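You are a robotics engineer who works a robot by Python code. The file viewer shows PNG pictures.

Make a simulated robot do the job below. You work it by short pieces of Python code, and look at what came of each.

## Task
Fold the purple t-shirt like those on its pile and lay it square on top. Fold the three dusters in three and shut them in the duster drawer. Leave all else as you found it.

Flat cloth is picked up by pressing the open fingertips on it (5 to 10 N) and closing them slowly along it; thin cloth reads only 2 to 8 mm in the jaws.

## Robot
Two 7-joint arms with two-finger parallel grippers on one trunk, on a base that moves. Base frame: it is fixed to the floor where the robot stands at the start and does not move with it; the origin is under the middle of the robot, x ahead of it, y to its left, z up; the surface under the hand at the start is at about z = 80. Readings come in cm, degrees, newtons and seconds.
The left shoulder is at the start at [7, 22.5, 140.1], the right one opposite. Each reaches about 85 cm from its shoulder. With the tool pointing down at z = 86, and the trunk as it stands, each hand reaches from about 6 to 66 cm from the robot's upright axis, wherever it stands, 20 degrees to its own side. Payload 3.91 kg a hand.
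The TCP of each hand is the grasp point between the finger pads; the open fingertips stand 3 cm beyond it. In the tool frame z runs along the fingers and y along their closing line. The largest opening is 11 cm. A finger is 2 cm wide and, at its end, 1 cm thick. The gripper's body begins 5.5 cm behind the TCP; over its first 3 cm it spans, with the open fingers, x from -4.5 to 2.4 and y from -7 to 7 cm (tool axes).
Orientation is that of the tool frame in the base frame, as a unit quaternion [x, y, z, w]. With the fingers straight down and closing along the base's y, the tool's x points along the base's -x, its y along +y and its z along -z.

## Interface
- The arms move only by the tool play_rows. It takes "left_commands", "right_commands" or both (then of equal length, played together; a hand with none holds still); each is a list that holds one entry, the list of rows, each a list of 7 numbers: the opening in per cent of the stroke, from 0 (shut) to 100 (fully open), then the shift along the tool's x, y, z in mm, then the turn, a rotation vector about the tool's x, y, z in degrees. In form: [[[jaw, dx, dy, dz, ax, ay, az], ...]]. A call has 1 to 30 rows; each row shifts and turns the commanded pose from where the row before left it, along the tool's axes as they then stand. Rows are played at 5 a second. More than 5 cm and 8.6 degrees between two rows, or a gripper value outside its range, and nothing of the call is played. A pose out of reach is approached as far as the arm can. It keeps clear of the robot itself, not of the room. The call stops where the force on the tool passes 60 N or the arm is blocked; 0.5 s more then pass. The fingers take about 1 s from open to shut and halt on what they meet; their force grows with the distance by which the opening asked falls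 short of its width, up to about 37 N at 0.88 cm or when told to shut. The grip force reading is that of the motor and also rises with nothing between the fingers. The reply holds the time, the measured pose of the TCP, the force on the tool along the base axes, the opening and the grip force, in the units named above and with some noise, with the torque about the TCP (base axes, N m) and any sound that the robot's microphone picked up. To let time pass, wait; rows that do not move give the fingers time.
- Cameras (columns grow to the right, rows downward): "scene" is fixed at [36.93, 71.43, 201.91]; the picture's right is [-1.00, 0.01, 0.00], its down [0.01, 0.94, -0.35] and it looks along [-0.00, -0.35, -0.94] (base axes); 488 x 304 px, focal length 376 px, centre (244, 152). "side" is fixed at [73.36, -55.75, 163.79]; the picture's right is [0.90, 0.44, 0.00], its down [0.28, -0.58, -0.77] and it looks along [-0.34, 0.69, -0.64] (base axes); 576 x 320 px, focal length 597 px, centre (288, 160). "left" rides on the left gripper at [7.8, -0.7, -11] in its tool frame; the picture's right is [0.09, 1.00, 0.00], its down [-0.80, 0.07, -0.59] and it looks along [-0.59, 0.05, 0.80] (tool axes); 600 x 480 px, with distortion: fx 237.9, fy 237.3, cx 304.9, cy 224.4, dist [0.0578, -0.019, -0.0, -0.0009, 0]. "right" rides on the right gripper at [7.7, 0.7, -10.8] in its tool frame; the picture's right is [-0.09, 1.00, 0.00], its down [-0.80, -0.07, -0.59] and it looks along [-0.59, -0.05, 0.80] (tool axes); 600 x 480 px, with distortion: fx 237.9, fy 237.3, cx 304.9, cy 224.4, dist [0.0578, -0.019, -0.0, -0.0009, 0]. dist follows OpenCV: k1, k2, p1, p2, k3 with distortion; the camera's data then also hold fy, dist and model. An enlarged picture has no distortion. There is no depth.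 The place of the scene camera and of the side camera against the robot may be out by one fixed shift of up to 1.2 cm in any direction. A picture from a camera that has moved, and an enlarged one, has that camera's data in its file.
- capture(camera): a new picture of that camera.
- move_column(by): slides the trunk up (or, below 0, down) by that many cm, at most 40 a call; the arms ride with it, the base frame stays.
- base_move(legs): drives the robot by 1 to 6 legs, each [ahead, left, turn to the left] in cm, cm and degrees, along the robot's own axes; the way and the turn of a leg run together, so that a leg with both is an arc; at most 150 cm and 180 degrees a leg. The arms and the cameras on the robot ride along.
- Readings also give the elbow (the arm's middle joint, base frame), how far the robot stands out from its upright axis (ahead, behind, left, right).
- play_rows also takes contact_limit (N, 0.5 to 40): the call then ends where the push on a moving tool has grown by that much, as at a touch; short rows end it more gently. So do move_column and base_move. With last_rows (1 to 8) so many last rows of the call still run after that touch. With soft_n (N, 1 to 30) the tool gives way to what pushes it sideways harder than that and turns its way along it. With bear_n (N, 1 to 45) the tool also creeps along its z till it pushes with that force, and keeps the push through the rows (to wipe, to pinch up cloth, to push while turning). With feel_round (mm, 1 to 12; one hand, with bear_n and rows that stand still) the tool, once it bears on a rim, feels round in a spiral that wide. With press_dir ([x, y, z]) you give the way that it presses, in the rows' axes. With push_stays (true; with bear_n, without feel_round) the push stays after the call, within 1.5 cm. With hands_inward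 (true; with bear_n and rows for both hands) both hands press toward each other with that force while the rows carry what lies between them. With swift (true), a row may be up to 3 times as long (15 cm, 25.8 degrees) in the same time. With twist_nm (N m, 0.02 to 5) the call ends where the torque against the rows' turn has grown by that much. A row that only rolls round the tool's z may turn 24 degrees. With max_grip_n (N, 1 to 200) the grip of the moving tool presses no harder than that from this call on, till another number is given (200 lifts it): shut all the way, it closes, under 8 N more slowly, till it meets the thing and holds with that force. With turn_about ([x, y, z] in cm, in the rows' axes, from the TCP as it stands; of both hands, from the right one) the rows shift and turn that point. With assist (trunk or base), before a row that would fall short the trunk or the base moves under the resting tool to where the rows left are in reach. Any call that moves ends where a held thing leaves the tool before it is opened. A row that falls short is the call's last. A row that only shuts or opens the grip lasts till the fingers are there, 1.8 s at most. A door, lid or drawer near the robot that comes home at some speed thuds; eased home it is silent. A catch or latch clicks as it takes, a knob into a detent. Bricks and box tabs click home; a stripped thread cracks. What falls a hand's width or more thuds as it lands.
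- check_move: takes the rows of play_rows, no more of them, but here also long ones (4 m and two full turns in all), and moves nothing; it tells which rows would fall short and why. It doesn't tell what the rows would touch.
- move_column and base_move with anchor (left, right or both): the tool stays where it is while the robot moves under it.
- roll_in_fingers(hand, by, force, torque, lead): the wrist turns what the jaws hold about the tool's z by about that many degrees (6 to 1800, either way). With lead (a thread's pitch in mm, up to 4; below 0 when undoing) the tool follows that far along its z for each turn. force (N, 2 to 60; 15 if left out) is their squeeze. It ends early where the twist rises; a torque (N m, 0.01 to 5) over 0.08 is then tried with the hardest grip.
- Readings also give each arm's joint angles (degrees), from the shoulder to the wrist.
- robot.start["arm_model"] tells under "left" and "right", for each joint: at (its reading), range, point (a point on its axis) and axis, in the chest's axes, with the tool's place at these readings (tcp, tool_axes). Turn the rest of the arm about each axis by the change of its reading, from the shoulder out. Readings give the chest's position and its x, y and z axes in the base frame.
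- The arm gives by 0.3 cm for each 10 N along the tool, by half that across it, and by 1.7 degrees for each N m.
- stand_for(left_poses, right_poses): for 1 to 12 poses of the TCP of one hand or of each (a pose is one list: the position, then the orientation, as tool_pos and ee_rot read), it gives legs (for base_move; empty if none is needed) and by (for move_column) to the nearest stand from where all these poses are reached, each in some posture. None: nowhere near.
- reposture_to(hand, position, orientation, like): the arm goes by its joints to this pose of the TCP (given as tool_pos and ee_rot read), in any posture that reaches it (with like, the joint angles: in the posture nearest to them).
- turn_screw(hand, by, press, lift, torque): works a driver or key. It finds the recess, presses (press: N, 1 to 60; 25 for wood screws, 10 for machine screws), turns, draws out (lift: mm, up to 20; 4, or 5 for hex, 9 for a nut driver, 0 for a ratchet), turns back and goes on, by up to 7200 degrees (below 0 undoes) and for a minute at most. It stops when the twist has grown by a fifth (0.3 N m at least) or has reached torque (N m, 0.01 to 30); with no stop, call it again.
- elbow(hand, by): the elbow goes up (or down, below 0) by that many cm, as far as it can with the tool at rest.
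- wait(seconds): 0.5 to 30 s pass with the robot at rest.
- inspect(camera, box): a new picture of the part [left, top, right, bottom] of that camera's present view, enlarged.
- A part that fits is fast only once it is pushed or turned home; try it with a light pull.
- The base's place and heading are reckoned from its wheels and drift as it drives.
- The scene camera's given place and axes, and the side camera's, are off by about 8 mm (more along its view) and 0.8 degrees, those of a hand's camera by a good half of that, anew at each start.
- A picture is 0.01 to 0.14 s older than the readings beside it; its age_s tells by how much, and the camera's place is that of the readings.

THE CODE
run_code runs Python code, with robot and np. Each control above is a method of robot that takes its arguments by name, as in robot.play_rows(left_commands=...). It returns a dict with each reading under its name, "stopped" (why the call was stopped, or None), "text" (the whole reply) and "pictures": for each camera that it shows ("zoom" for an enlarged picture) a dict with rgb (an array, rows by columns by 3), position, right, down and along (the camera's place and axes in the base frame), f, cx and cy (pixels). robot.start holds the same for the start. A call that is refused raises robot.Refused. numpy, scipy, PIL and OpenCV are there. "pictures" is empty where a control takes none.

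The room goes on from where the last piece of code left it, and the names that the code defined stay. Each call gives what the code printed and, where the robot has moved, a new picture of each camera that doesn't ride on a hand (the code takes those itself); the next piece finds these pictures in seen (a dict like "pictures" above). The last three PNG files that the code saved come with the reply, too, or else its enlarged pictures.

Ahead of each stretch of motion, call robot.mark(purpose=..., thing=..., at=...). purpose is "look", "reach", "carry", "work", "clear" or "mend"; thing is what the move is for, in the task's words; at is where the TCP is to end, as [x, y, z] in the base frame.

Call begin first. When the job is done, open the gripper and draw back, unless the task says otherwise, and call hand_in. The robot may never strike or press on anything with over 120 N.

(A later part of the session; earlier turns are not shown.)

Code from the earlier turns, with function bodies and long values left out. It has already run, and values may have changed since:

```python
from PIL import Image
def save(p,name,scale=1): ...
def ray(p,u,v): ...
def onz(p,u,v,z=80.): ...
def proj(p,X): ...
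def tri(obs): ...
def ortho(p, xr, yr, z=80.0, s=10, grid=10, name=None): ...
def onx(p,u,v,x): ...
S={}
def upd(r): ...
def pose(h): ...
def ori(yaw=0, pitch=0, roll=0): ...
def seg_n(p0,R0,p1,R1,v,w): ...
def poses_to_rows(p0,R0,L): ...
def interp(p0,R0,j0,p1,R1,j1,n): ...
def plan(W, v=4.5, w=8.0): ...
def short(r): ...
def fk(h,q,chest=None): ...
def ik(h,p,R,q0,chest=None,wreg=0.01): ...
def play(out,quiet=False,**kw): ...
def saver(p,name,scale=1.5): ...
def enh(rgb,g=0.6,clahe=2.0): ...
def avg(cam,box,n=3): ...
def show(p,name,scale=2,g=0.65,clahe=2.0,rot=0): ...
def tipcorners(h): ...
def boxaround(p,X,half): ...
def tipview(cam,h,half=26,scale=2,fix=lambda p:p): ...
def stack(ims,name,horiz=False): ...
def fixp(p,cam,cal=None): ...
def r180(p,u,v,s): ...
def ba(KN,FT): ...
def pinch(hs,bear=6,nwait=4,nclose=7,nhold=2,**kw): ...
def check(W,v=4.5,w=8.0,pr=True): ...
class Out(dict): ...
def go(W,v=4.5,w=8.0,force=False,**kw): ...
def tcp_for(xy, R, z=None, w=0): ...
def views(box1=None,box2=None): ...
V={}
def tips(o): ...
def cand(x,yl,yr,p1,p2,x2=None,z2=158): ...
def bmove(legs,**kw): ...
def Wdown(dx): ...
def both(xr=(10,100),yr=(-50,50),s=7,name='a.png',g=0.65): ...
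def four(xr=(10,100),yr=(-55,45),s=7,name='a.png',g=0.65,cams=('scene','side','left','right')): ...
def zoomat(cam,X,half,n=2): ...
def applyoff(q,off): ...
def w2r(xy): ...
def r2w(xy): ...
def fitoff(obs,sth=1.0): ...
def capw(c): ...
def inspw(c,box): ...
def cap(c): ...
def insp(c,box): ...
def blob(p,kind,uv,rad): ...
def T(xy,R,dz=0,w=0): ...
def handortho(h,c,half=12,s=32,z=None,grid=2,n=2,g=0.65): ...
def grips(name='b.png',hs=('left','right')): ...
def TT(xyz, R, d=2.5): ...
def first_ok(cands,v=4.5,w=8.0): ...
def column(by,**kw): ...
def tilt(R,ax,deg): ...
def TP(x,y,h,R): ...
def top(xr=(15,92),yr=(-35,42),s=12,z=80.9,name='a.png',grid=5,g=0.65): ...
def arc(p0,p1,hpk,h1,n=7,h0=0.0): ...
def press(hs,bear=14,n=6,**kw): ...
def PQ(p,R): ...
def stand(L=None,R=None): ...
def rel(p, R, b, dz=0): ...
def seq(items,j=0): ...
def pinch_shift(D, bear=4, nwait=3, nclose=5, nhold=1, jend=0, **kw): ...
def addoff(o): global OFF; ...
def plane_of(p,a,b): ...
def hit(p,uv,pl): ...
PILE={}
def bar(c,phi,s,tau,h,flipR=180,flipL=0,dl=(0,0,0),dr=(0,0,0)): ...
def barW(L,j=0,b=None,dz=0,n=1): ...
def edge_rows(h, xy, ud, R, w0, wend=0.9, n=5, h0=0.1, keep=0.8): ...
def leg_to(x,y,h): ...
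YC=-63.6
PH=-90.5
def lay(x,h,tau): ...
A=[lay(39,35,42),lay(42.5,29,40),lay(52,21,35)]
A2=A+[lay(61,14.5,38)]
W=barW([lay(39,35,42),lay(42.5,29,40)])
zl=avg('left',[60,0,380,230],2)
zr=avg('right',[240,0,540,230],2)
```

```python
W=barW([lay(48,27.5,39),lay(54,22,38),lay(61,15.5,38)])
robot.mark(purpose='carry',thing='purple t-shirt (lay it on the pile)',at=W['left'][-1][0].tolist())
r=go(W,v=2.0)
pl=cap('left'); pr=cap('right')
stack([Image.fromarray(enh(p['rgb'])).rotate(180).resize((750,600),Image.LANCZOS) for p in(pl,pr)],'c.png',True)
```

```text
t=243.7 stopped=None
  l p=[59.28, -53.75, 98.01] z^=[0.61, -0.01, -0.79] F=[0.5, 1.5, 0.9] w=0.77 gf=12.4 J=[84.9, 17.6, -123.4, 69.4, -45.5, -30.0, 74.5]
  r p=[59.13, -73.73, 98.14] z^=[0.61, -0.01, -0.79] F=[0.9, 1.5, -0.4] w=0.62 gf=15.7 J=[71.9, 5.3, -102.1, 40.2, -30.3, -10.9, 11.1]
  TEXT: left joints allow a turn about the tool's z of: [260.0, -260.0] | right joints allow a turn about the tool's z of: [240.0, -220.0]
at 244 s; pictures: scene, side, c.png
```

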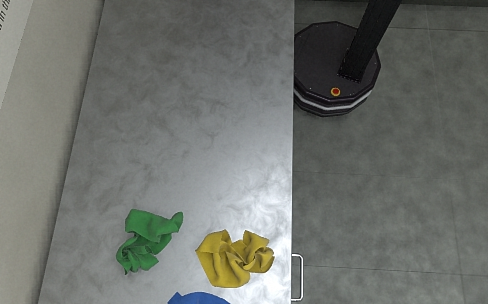

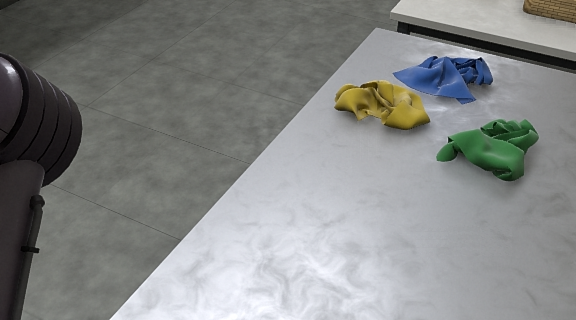

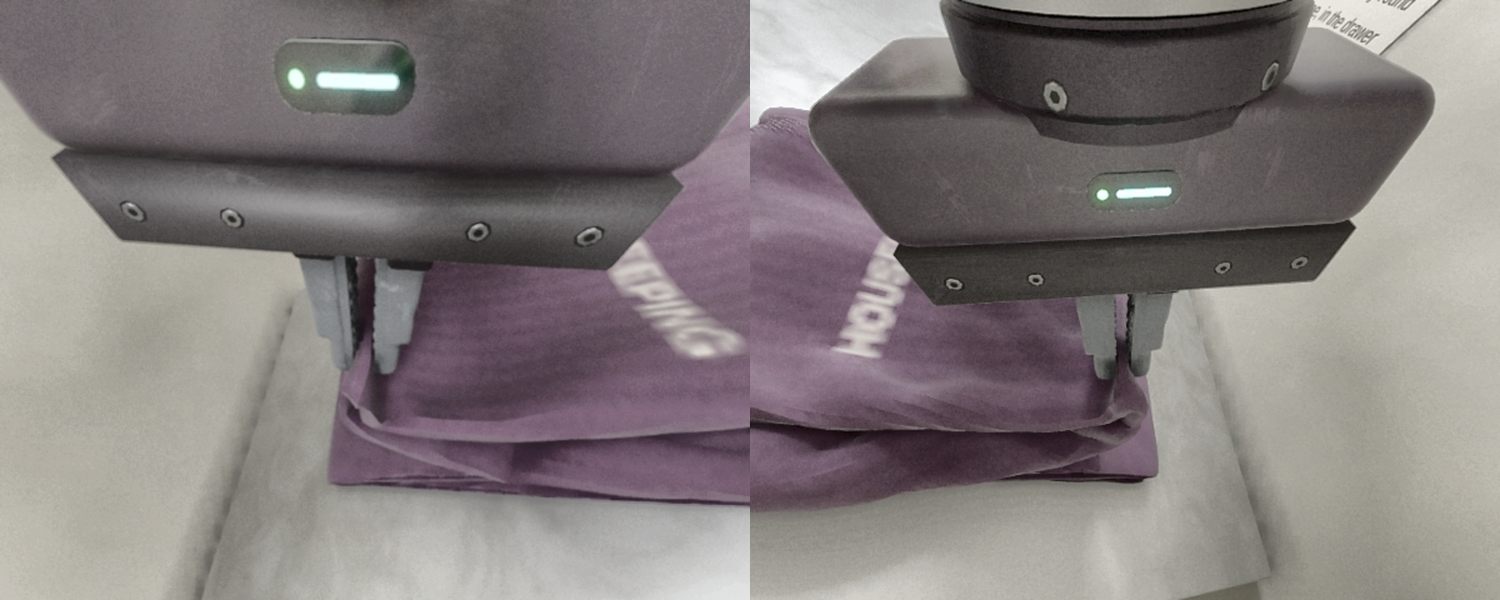

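```python
import inspect
print({k:v for k,v in S.items() if k not in ('text','pictures')})
ims=[]
for h in ('left','right'):
    p=cap(h); ims.append(Image.fromarray(enh(p['rgb'],0.7,1.5)).rotate(180).resize((900,720)))
stack(ims,'a.png',True)
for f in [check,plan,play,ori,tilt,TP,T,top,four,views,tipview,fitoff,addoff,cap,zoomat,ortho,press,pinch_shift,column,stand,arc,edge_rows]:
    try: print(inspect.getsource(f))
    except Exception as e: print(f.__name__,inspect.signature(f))
```

```text
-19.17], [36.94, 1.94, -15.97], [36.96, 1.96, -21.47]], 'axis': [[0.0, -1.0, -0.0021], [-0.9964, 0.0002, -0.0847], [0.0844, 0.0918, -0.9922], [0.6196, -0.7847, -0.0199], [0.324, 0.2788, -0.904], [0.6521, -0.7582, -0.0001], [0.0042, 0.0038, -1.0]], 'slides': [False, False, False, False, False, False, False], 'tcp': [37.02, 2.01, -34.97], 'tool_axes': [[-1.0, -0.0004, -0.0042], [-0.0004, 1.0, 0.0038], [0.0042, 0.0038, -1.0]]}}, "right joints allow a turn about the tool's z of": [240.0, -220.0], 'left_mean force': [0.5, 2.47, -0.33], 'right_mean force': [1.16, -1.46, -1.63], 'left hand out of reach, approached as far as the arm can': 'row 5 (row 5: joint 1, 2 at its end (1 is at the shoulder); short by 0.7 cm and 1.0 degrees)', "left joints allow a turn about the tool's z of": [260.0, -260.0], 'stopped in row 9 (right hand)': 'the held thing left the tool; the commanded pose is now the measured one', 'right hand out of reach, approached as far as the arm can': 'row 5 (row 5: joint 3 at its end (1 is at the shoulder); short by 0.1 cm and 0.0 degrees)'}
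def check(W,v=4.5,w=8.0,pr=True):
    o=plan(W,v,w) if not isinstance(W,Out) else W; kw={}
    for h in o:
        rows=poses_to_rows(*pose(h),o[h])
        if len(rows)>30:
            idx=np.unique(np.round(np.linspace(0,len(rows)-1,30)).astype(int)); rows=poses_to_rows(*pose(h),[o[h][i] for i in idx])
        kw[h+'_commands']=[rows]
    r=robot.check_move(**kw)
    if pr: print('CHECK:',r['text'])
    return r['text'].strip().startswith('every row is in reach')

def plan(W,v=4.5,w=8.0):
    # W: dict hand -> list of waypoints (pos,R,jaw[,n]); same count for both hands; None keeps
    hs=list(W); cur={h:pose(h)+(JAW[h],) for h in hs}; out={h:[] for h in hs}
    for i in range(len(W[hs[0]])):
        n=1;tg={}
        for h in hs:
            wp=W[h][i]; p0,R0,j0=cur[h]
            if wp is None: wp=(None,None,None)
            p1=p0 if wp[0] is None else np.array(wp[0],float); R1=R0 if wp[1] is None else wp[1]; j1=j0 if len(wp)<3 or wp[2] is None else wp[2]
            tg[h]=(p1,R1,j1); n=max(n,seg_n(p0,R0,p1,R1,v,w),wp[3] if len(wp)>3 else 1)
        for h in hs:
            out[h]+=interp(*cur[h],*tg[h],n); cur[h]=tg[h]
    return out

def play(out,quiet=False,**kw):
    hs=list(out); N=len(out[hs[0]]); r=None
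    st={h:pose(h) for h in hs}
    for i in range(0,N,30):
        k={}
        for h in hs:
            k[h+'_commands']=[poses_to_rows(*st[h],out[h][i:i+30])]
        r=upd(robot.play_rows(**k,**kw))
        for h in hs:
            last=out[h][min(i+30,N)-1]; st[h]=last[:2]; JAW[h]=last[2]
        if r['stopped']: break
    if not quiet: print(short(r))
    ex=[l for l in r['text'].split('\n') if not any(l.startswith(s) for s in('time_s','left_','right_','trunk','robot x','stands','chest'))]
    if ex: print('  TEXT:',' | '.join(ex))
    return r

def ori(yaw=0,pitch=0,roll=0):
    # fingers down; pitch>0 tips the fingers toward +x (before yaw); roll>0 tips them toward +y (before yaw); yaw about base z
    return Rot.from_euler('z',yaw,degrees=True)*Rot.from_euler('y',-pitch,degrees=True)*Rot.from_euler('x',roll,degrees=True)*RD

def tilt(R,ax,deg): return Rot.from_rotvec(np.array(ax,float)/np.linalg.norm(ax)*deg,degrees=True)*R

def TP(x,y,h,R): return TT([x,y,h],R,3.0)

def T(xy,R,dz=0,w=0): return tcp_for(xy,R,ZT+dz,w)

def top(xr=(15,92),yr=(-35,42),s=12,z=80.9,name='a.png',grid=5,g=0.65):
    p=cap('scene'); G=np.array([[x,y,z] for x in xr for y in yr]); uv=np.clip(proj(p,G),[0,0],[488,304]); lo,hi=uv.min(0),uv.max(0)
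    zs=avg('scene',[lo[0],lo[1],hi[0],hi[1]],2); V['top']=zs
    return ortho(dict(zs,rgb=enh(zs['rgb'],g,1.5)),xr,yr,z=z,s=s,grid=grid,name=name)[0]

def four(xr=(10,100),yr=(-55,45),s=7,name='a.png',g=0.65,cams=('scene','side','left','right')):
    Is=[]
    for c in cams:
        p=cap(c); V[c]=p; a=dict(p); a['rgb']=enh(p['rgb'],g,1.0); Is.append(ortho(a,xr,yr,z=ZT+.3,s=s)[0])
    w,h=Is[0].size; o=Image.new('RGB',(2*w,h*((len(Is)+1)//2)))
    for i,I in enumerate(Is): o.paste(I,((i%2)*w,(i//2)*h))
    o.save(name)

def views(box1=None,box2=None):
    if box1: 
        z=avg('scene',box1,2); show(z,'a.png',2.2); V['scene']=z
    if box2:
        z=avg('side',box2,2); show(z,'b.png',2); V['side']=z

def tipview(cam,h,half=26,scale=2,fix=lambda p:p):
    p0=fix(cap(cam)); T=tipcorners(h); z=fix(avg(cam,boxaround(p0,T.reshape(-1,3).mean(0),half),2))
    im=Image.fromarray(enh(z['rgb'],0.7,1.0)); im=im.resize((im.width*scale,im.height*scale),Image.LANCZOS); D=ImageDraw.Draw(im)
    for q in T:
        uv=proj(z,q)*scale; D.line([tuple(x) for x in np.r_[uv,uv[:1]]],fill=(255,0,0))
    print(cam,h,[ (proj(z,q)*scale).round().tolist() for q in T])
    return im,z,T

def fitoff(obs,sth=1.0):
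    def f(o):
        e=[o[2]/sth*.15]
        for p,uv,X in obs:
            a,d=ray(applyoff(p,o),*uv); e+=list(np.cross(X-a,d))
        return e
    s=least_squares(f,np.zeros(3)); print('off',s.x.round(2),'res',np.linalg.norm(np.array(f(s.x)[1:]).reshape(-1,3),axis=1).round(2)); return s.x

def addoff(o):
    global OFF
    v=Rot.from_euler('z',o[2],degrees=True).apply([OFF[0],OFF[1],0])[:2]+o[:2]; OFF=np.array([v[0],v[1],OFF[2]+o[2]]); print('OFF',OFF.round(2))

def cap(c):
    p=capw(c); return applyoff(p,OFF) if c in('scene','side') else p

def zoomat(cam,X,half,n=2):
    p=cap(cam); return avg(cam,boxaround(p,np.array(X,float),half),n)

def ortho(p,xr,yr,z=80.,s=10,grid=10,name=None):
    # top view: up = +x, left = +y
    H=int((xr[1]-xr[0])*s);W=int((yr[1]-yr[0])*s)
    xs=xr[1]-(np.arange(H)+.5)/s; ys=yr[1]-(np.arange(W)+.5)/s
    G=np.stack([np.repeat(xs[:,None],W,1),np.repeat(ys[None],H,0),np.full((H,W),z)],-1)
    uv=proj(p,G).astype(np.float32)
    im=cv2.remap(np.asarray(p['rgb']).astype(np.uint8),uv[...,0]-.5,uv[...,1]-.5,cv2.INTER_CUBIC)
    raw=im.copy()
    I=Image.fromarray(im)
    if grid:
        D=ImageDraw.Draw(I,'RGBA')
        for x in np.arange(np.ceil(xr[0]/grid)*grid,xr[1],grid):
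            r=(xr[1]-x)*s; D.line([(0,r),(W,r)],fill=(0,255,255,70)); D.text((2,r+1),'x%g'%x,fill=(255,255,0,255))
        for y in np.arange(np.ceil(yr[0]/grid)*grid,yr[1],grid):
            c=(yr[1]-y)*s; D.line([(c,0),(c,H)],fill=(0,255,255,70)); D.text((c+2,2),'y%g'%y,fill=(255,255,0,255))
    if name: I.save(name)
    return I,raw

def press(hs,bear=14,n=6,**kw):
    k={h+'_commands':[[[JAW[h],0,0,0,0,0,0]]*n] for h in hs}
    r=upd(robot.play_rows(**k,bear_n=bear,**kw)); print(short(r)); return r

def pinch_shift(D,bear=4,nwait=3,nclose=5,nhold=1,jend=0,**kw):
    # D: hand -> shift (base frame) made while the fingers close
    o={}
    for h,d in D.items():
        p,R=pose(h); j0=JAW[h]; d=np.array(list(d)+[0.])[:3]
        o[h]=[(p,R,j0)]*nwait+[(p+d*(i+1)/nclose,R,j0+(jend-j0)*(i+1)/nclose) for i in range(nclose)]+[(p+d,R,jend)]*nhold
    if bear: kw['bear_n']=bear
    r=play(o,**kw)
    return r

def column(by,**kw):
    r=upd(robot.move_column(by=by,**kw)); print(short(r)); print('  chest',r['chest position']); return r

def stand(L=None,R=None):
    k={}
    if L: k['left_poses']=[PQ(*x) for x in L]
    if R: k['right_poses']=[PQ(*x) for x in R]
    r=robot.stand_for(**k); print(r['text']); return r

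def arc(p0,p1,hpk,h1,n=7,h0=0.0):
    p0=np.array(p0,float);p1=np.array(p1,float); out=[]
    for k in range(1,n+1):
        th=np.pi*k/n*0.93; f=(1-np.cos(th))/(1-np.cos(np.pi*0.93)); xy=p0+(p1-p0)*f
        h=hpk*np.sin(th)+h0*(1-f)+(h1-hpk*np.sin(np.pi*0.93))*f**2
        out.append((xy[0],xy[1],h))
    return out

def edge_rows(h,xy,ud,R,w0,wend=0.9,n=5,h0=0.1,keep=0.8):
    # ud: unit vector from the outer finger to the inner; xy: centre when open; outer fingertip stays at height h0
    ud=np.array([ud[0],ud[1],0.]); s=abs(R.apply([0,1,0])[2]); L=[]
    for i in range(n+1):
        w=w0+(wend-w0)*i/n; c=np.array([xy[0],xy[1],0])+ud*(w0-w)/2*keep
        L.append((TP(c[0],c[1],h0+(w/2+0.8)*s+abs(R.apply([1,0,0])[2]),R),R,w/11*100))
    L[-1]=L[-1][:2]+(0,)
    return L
at 244 s; pictures: a.png
```

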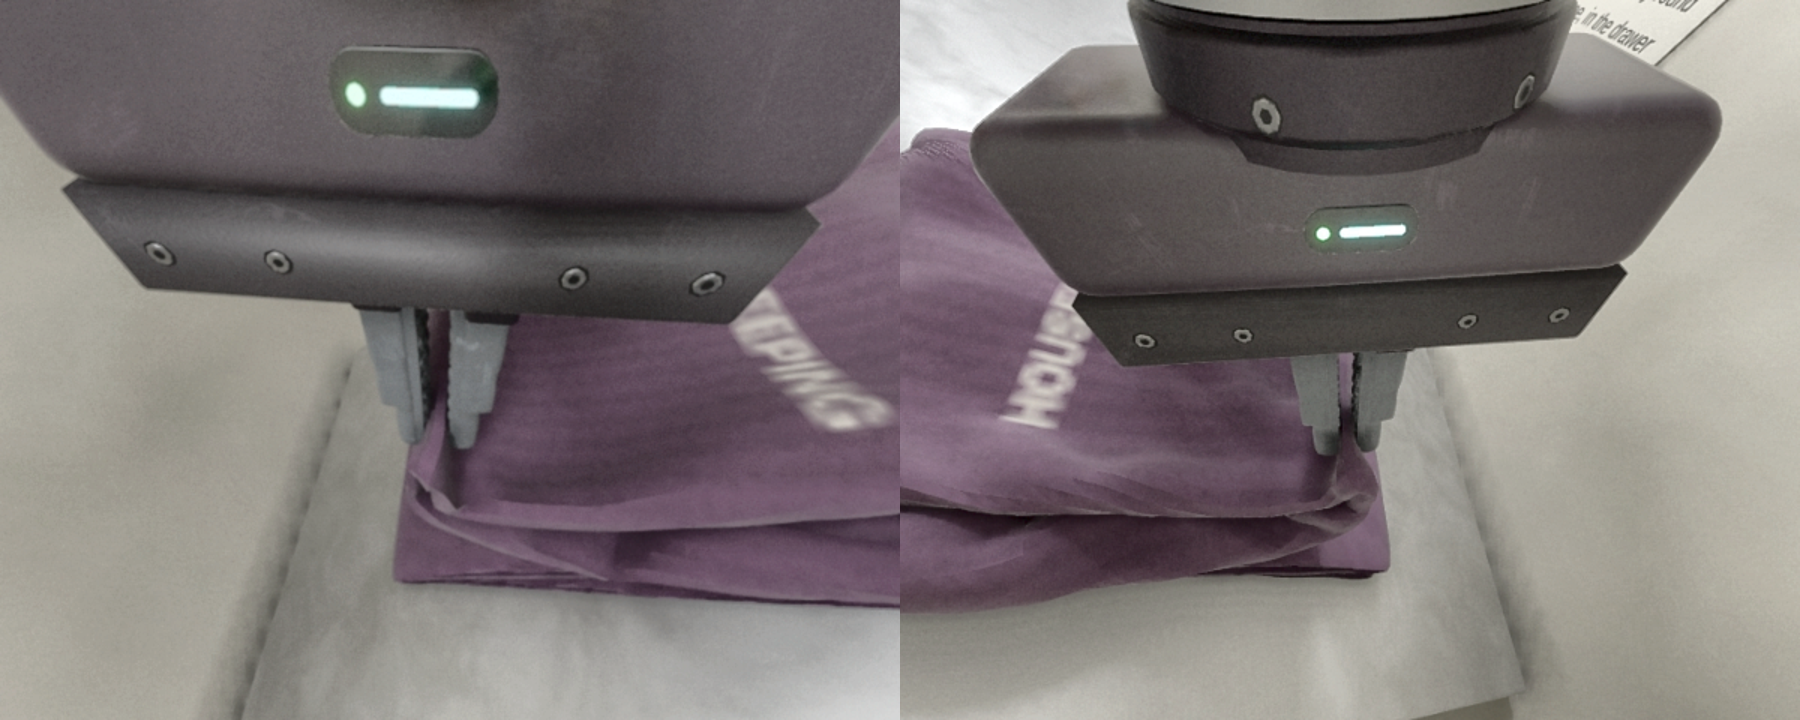

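```python
pre={h:cap(h) for h in('left','right')}
print(leg_to(19,-48,-12))
robot.mark(purpose='carry',thing='purple t-shirt',at=[72,-53.7,90])
r=bmove([leg_to(19,-48,-12)],anchor='both')
post={h:cap(h) for h in('left','right')}
ims=[Image.fromarray(enh(post[h]['rgb'],0.7,1.5)).rotate(180).resize((900,720)) for h in('left','right')]
stack(ims,'a.png',True)
```

```text
[26.39463022324978, 4.911461886649831, 9.8]
t=250.2 stopped=None
  l p=[59.63, -53.59, 98.04] z^=[0.61, -0.0, -0.79] F=[0.1, 0.4, 1.2] w=0.77 gf=12.2 J=[75.2, 4.8, -116.4, 101.8, -84.5, -55.1, 119.9]
  r p=[59.49, -73.62, 98.14] z^=[0.61, -0.0, -0.79] F=[2.2, 0.9, -0.7] w=0.62 gf=16.2 J=[69.9, 59.0, -115.8, 119.0, -12.4, -47.9, 14.2]
  base [19.67, -48.12, -11.2] chest [19.81, -48.25, 140.14]
at 250 s; pictures: scene, side, a.png
```

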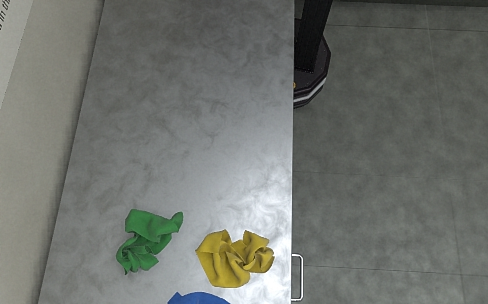

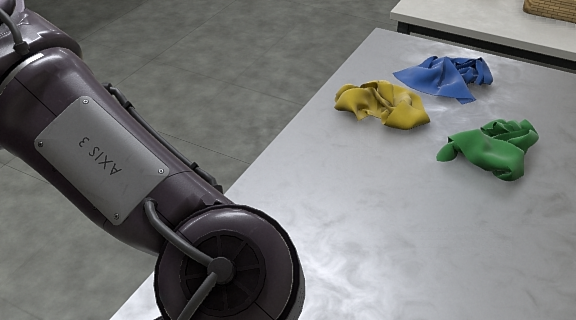

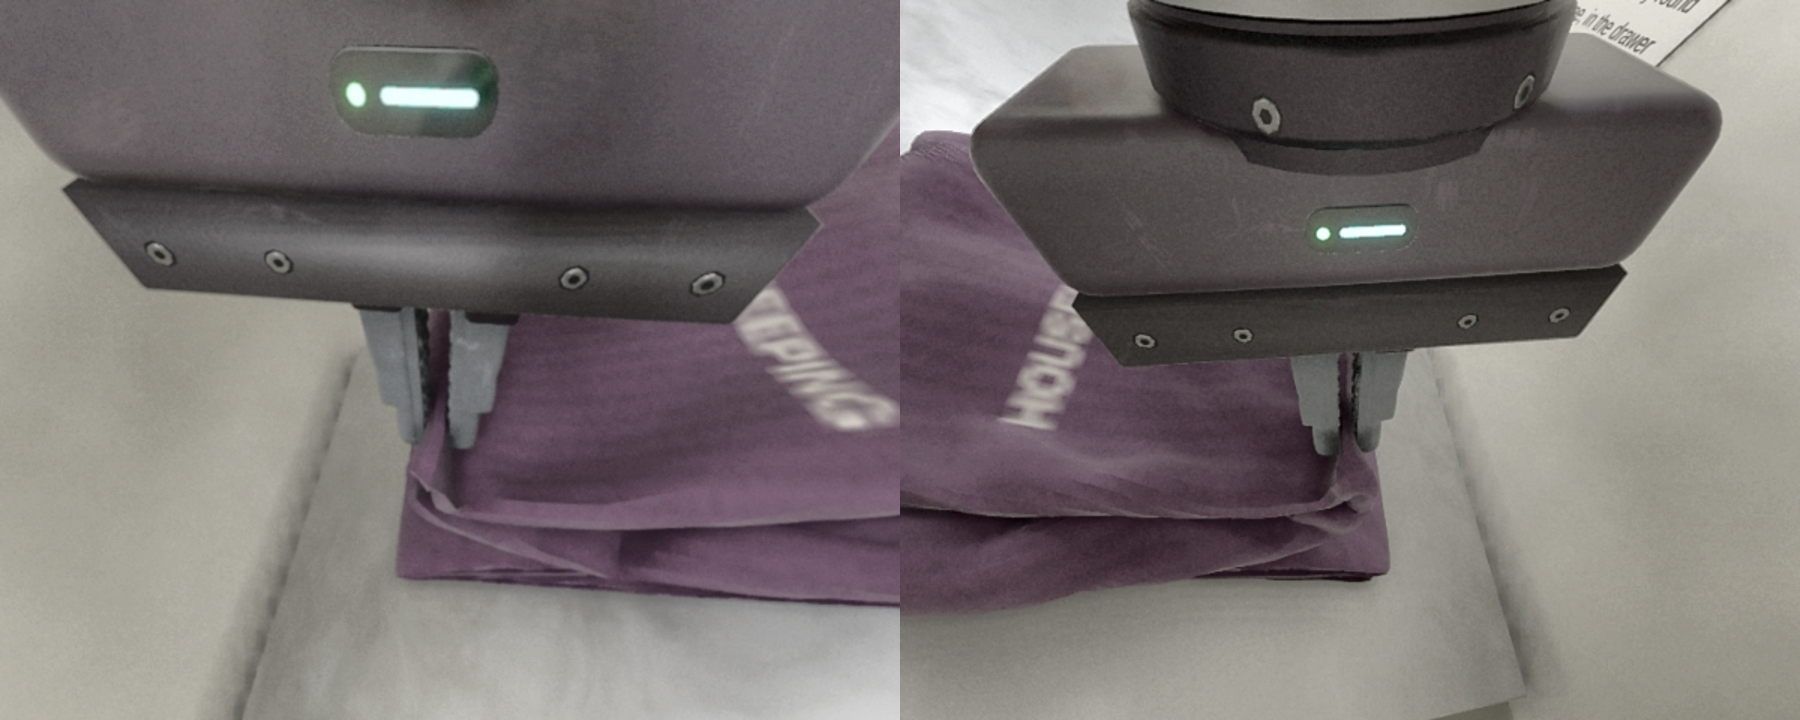

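```python
def px(p,u,v,z): return onz(p,600-u/1.5,480-v/1.5,z)
for nm,P,cl,cr in (('pre',pre,(395,579),(488,570)),('post',post,(398,576),(488,573))):
    print(nm,px(P['left'],*cl,82.6).round(2),px(P['right'],*cr,82.6).round(2))
a=handortho('left',(66,-58),half=16,s=26,z=82.6); b=handortho('right',(66,-70),half=16,s=26,z=82.6)
stack([a,b],'a.png',True)
print(check(barW([lay(68,9.5,15),lay(74.2,5.2,0)]),v=2))
```

```text
pre [ 75.76 -50.48  82.6 ] [ 75.07 -76.83  82.6 ]
post [ 75.74 -50.28  82.6 ] [ 75.35 -76.75  82.6 ]
CHECK: every row is in reach
True
at 250 s; pictures: scene, side, a.png
```

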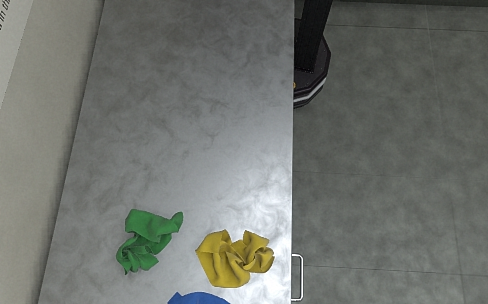

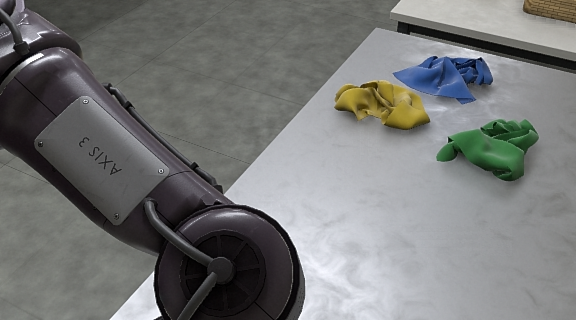

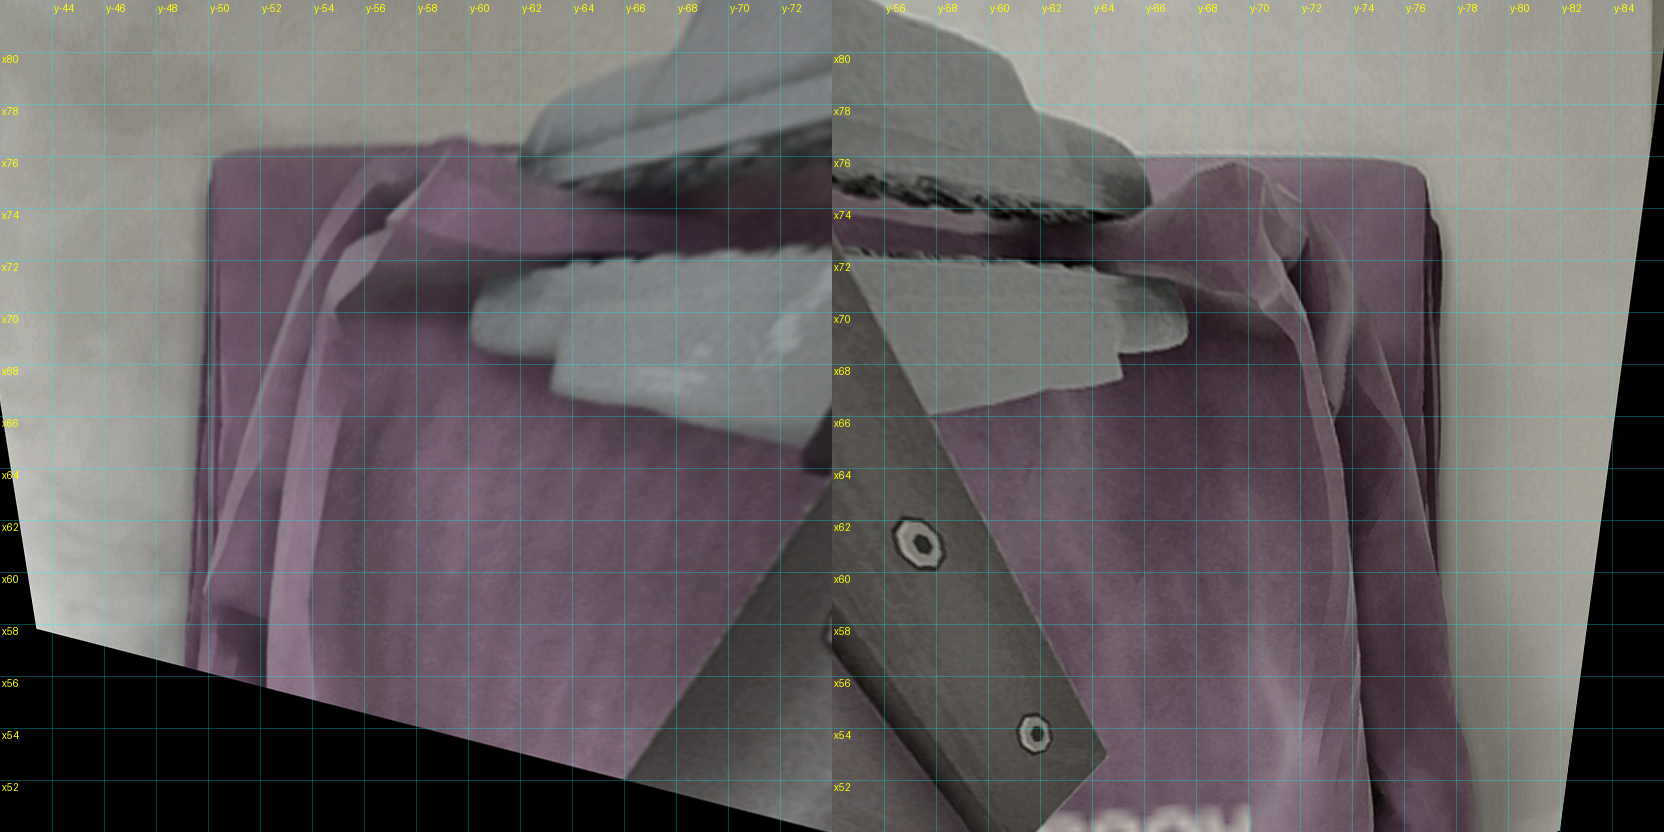

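```python
YC=-63.5
robot.mark(purpose='carry',thing='purple t-shirt',at=[74.0,-53.6,88.7])
r=go(barW([lay(68,9.8,15),lay(73.8,5.8,0)]),v=2)
post={h:cap(h) for h in('left','right')}
ims=[Image.fromarray(enh(post[h]['rgb'],0.7,1.5)).rotate(180).resize((900,720)) for h in('left','right')]
stack(ims,'a.png',True)
```

```text
t=253.1 stopped=None
  l p=[73.92, -53.43, 89.1] z^=[0.0, 0.0, -1.0] F=[-1.3, -1.4, 1.5] w=0.77 gf=11.9 J=[71.7, 2.0, -114.0, 45.5, -59.6, 2.8, 59.3]
  r p=[73.79, -73.39, 89.13] z^=[0.0, -0.0, -1.0] F=[-2.0, 0.0, 3.6] w=0.64 gf=16.6 J=[69.5, 8.0, -107.4, 36.3, -61.4, 3.2, 21.3]
  TEXT: left joints allow a turn about the tool's z of: [250.0, -230.0] | right joints allow a turn about the tool's z of: [300.0, -220.0]
at 253 s; pictures: scene, side, a.png
```

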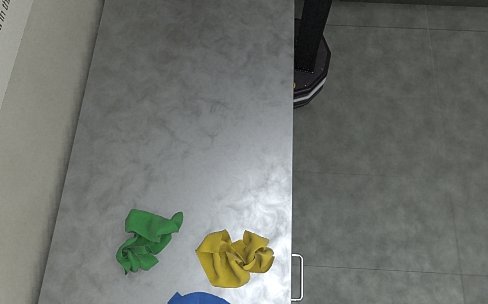

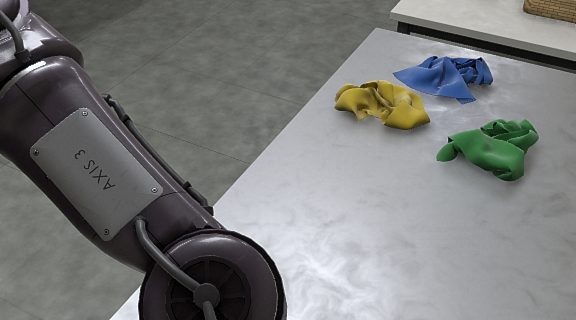

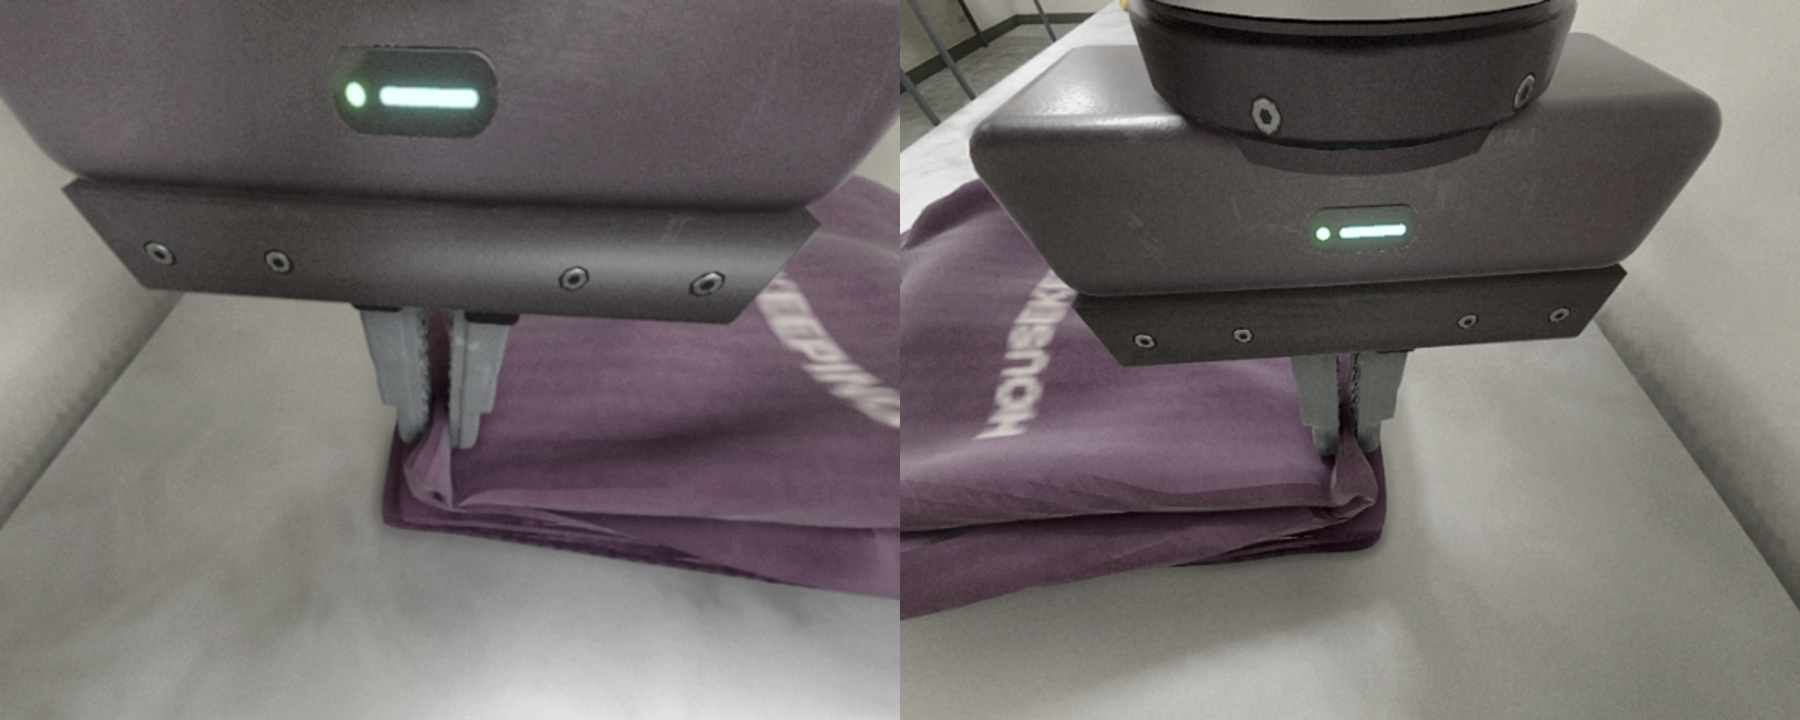

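```python
a=handortho('left',(62,-58),half=20,s=21,z=83.5); b=handortho('right',(62,-69),half=20,s=21,z=83.5)
stack([a,b],'a.png',True)
grips('b.png')
```

```text
at 253 s; pictures: a.png, b.png
```

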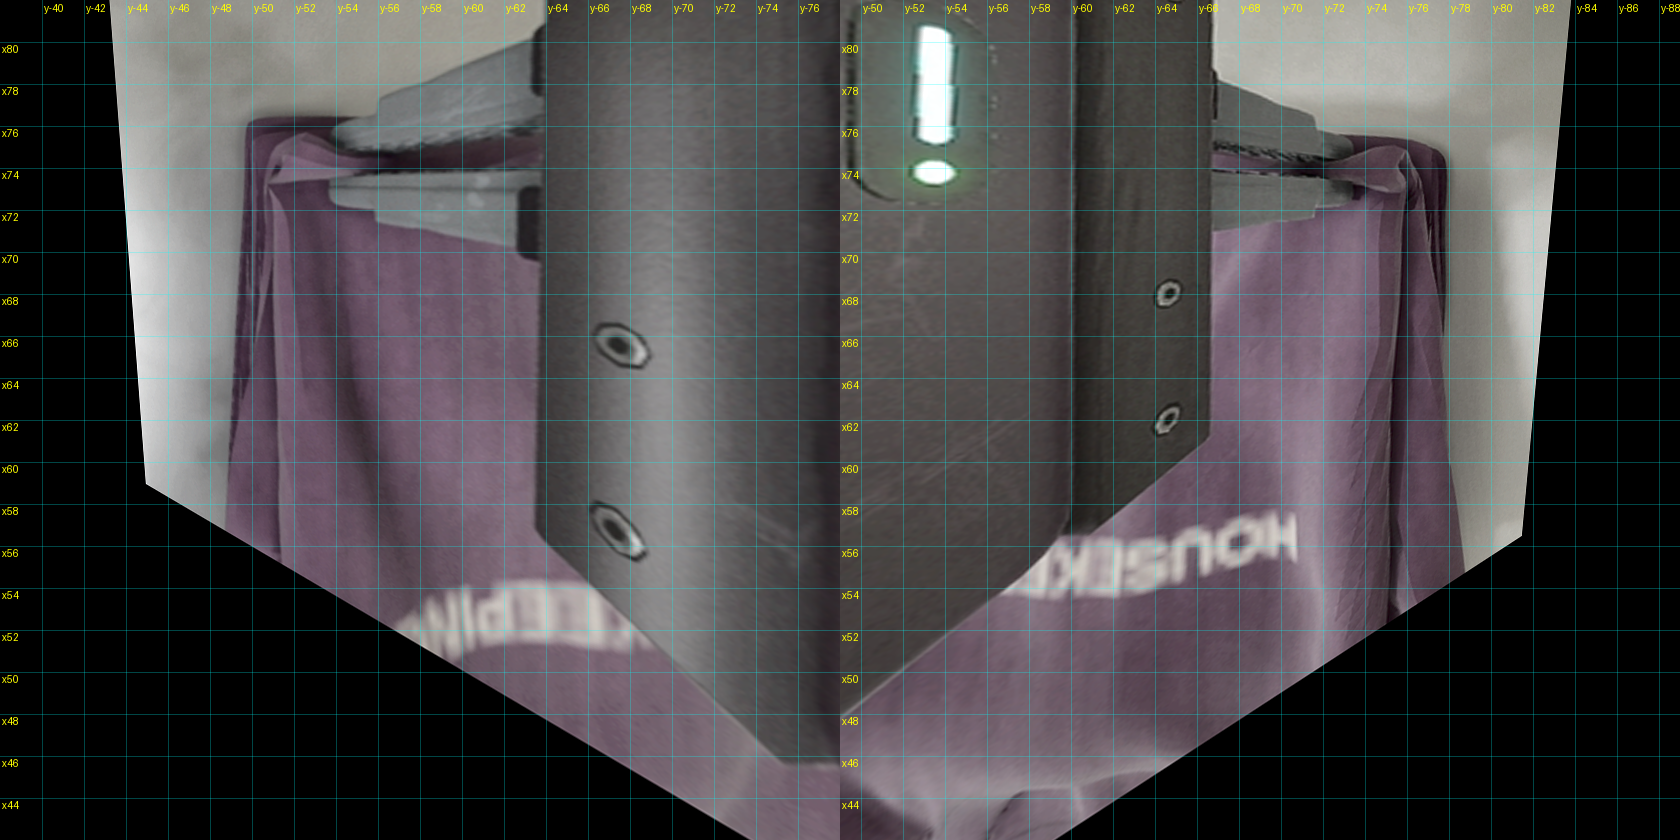

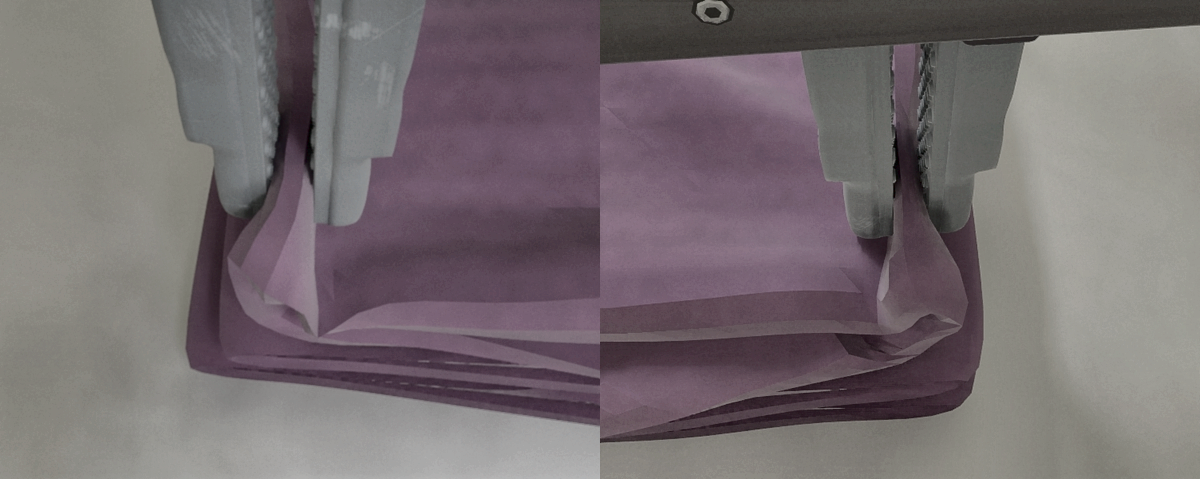

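```python
robot.mark(purpose='clear',thing='purple t-shirt',at=[60,-53.6,113])
A=barW([lay(75.0,5.8,0)],j=30,n=3); B=barW([lay(76.6,7.6,0)],j=34,n=2); C=barW([lay(75,12,0),lay(60,30,0)],j=34)
W={h:A[h]+B[h]+C[h] for h in A}
print(check(W,v=4))
r=go(W,v=4)
a=handortho('left',(59,-63),half=22,s=20,z=84); b=handortho('right',(59,-63),half=22,s=20,z=84)
stack([a,b],'a.png',True)
```

```text
CHECK: every row is in reach
True
t=256.9 stopped=None
  l p=[59.86, -53.5, 113.46] z^=[-0.0, -0.0, -1.0] F=[1.4, 0.4, 1.2] w=3.78 gf=0.1 J=[109.3, 17.1, -111.2, 108.7, -69.5, 12.5, 101.5]
  r p=[59.73, -73.37, 113.39] z^=[-0.0, -0.0, -1.0] F=[-0.9, -1.8, -0.3] w=3.74 gf=0.1 J=[111.3, 39.6, -116.9, 111.0, -72.4, 10.4, 58.2]
  TEXT: left joints allow a turn about the tool's z of: [290.0, -70.0] | right joints allow a turn about the tool's z of: [110.0, -240.0]
at 257 s; pictures: scene, side, a.png
```

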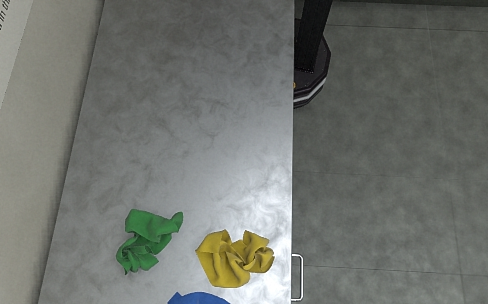

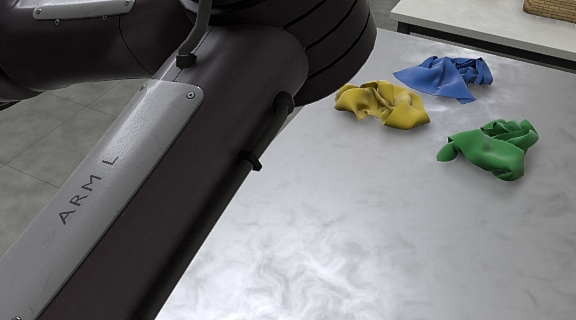

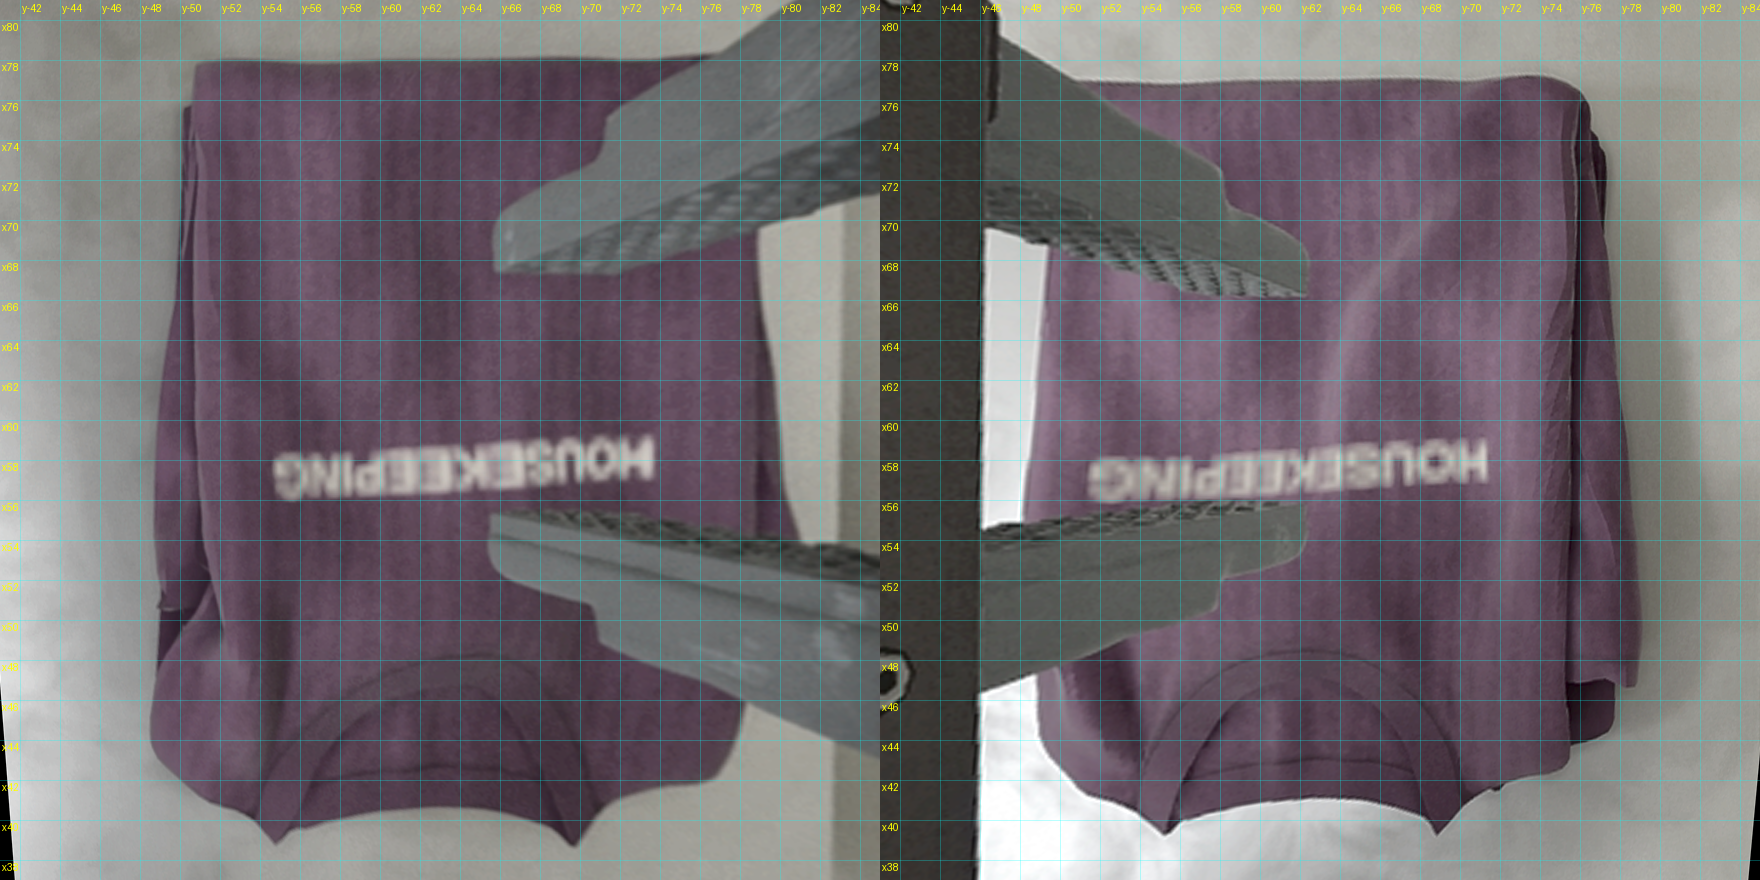

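```python
L,Rr=V['leftz'],V['rightz']
def fromortho(p,c,half,s,z,u,v):
    X=np.array([c[0]+half-v/s,c[1]+half-u/s,z]); return proj(p,X)
def tri2(ul,ur,c=(59,-63),half=22,s=20,z=84,W=880):
    a=fromortho(L,c,half,s,z,*ul); b=fromortho(Rr,c,half,s,z,ur[0]-W,ur[1])
    o1,d1=ray(L,*a); o2,d2=ray(Rr,*b)
    A=np.stack([d1,-d2],1); t=np.linalg.lstsq(A,o2-o1,rcond=None)[0]; p1=o1+t[0]*d1; p2=o2+t[1]*d2
    return ((p1+p2)/2).round(1),round(np.linalg.norm(p1-p2),2)
print('collar L',tri2((276,845),(1164,835)))
print('collar R',tri2((575,847),(1437,835)))
print('G',tri2((275,478),(1090,480)))
print('H',tri2((652,437),(1486,440)))
print('collar back mid',tri2((445,807),(1318,798)))
print('collar front mid',tri2((455,685),(1305,680)))
print('R shoulder',tri2((718,777),(1565,768)))
print('L shoulder',tri2((155,755),(1043,745)))
print(PILE)
ims=[Image.fromarray(enh(V[h+'z']['rgb'],0.6,1.5)).rotate(180) for h in('left','right')]
ims=[i.resize((900,int(i.height*900/i.width))) for i in ims]
stack(ims,'a.png',True)
```

```text
collar L (array([ 38.8, -54.9,  83.6]), np.float64(0.46))
collar R (array([ 39.4, -69.1,  85. ]), np.float64(0.52))
G (array([ 57.2, -54. ,  87.4]), np.float64(0.12))
H (array([ 59.1, -71.9,  86.5]), np.float64(0.16))
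collar back mid (array([ 41.1, -63. ,  84.4]), np.float64(0.4))
collar front mid (array([ 47.4, -63. ,  85.6]), np.float64(0.22))
R shoulder (array([ 43.1, -75.5,  85.7]), np.float64(0.38))
L shoulder (array([ 43.4, -48.8,  83.6]), np.float64(0.47))
{'FL': array([ 74.70990583, -52.67987255,  82.6       ]), 'FR': array([ 73.59471315, -79.19175111,  82.6       ]), 'NR': array([ 42.82803978, -78.50551296,  82.6       ]), 'NL': array([ 43.16225363, -51.88764855,  82.6       ]), 'CR': array([ 39.38690952, -71.95888354,  82.6       ]), 'CL': array([ 39.7462831, -58.0520456,  82.6      ])}
at 257 s; pictures: a.png
```

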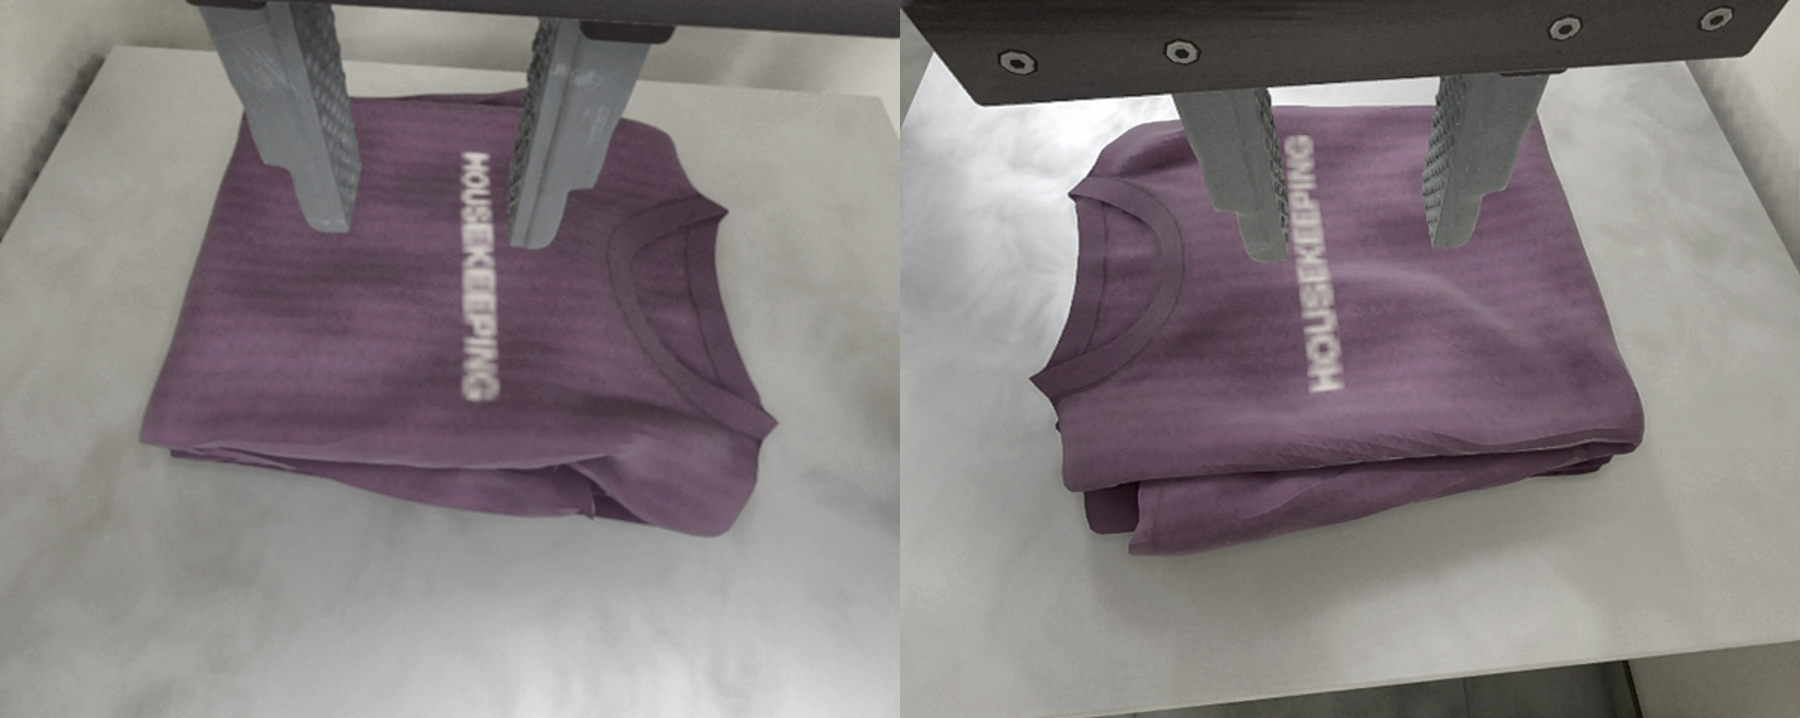

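```python
print([ (k,S[k]) for k in S if k.startswith('stands') or k.startswith('trunk')])
z1=avg('scene',[105,195,195,285],4); z2=avg('scene',[188,215,283,300],4)
s1=avg('side',[428,110,548,190],4); s2=avg('side',[325,68,440,140],4); s3=avg('side',[385,42,500,112],4)
def im_(z,w=850,g=0.75,rot=0):
    i=Image.fromarray(enh(z['rgb'],g,1.5)).rotate(rot,expand=True); return i.resize((w,int(i.height*w/i.width)),Image.LANCZOS)
stack([im_(z1),im_(z2)],'a.png',True)
stack([im_(s1),im_(s2)],'b.png',True)
im_(s3,1000).save('c.png')
```

```text
[('trunk travel left (down, up)', [-89.7, 4.3]), ('stands out', [51.0, 26.0, 36.0, 48.0])]
at 257 s; pictures: a.png, b.png, c.png
```

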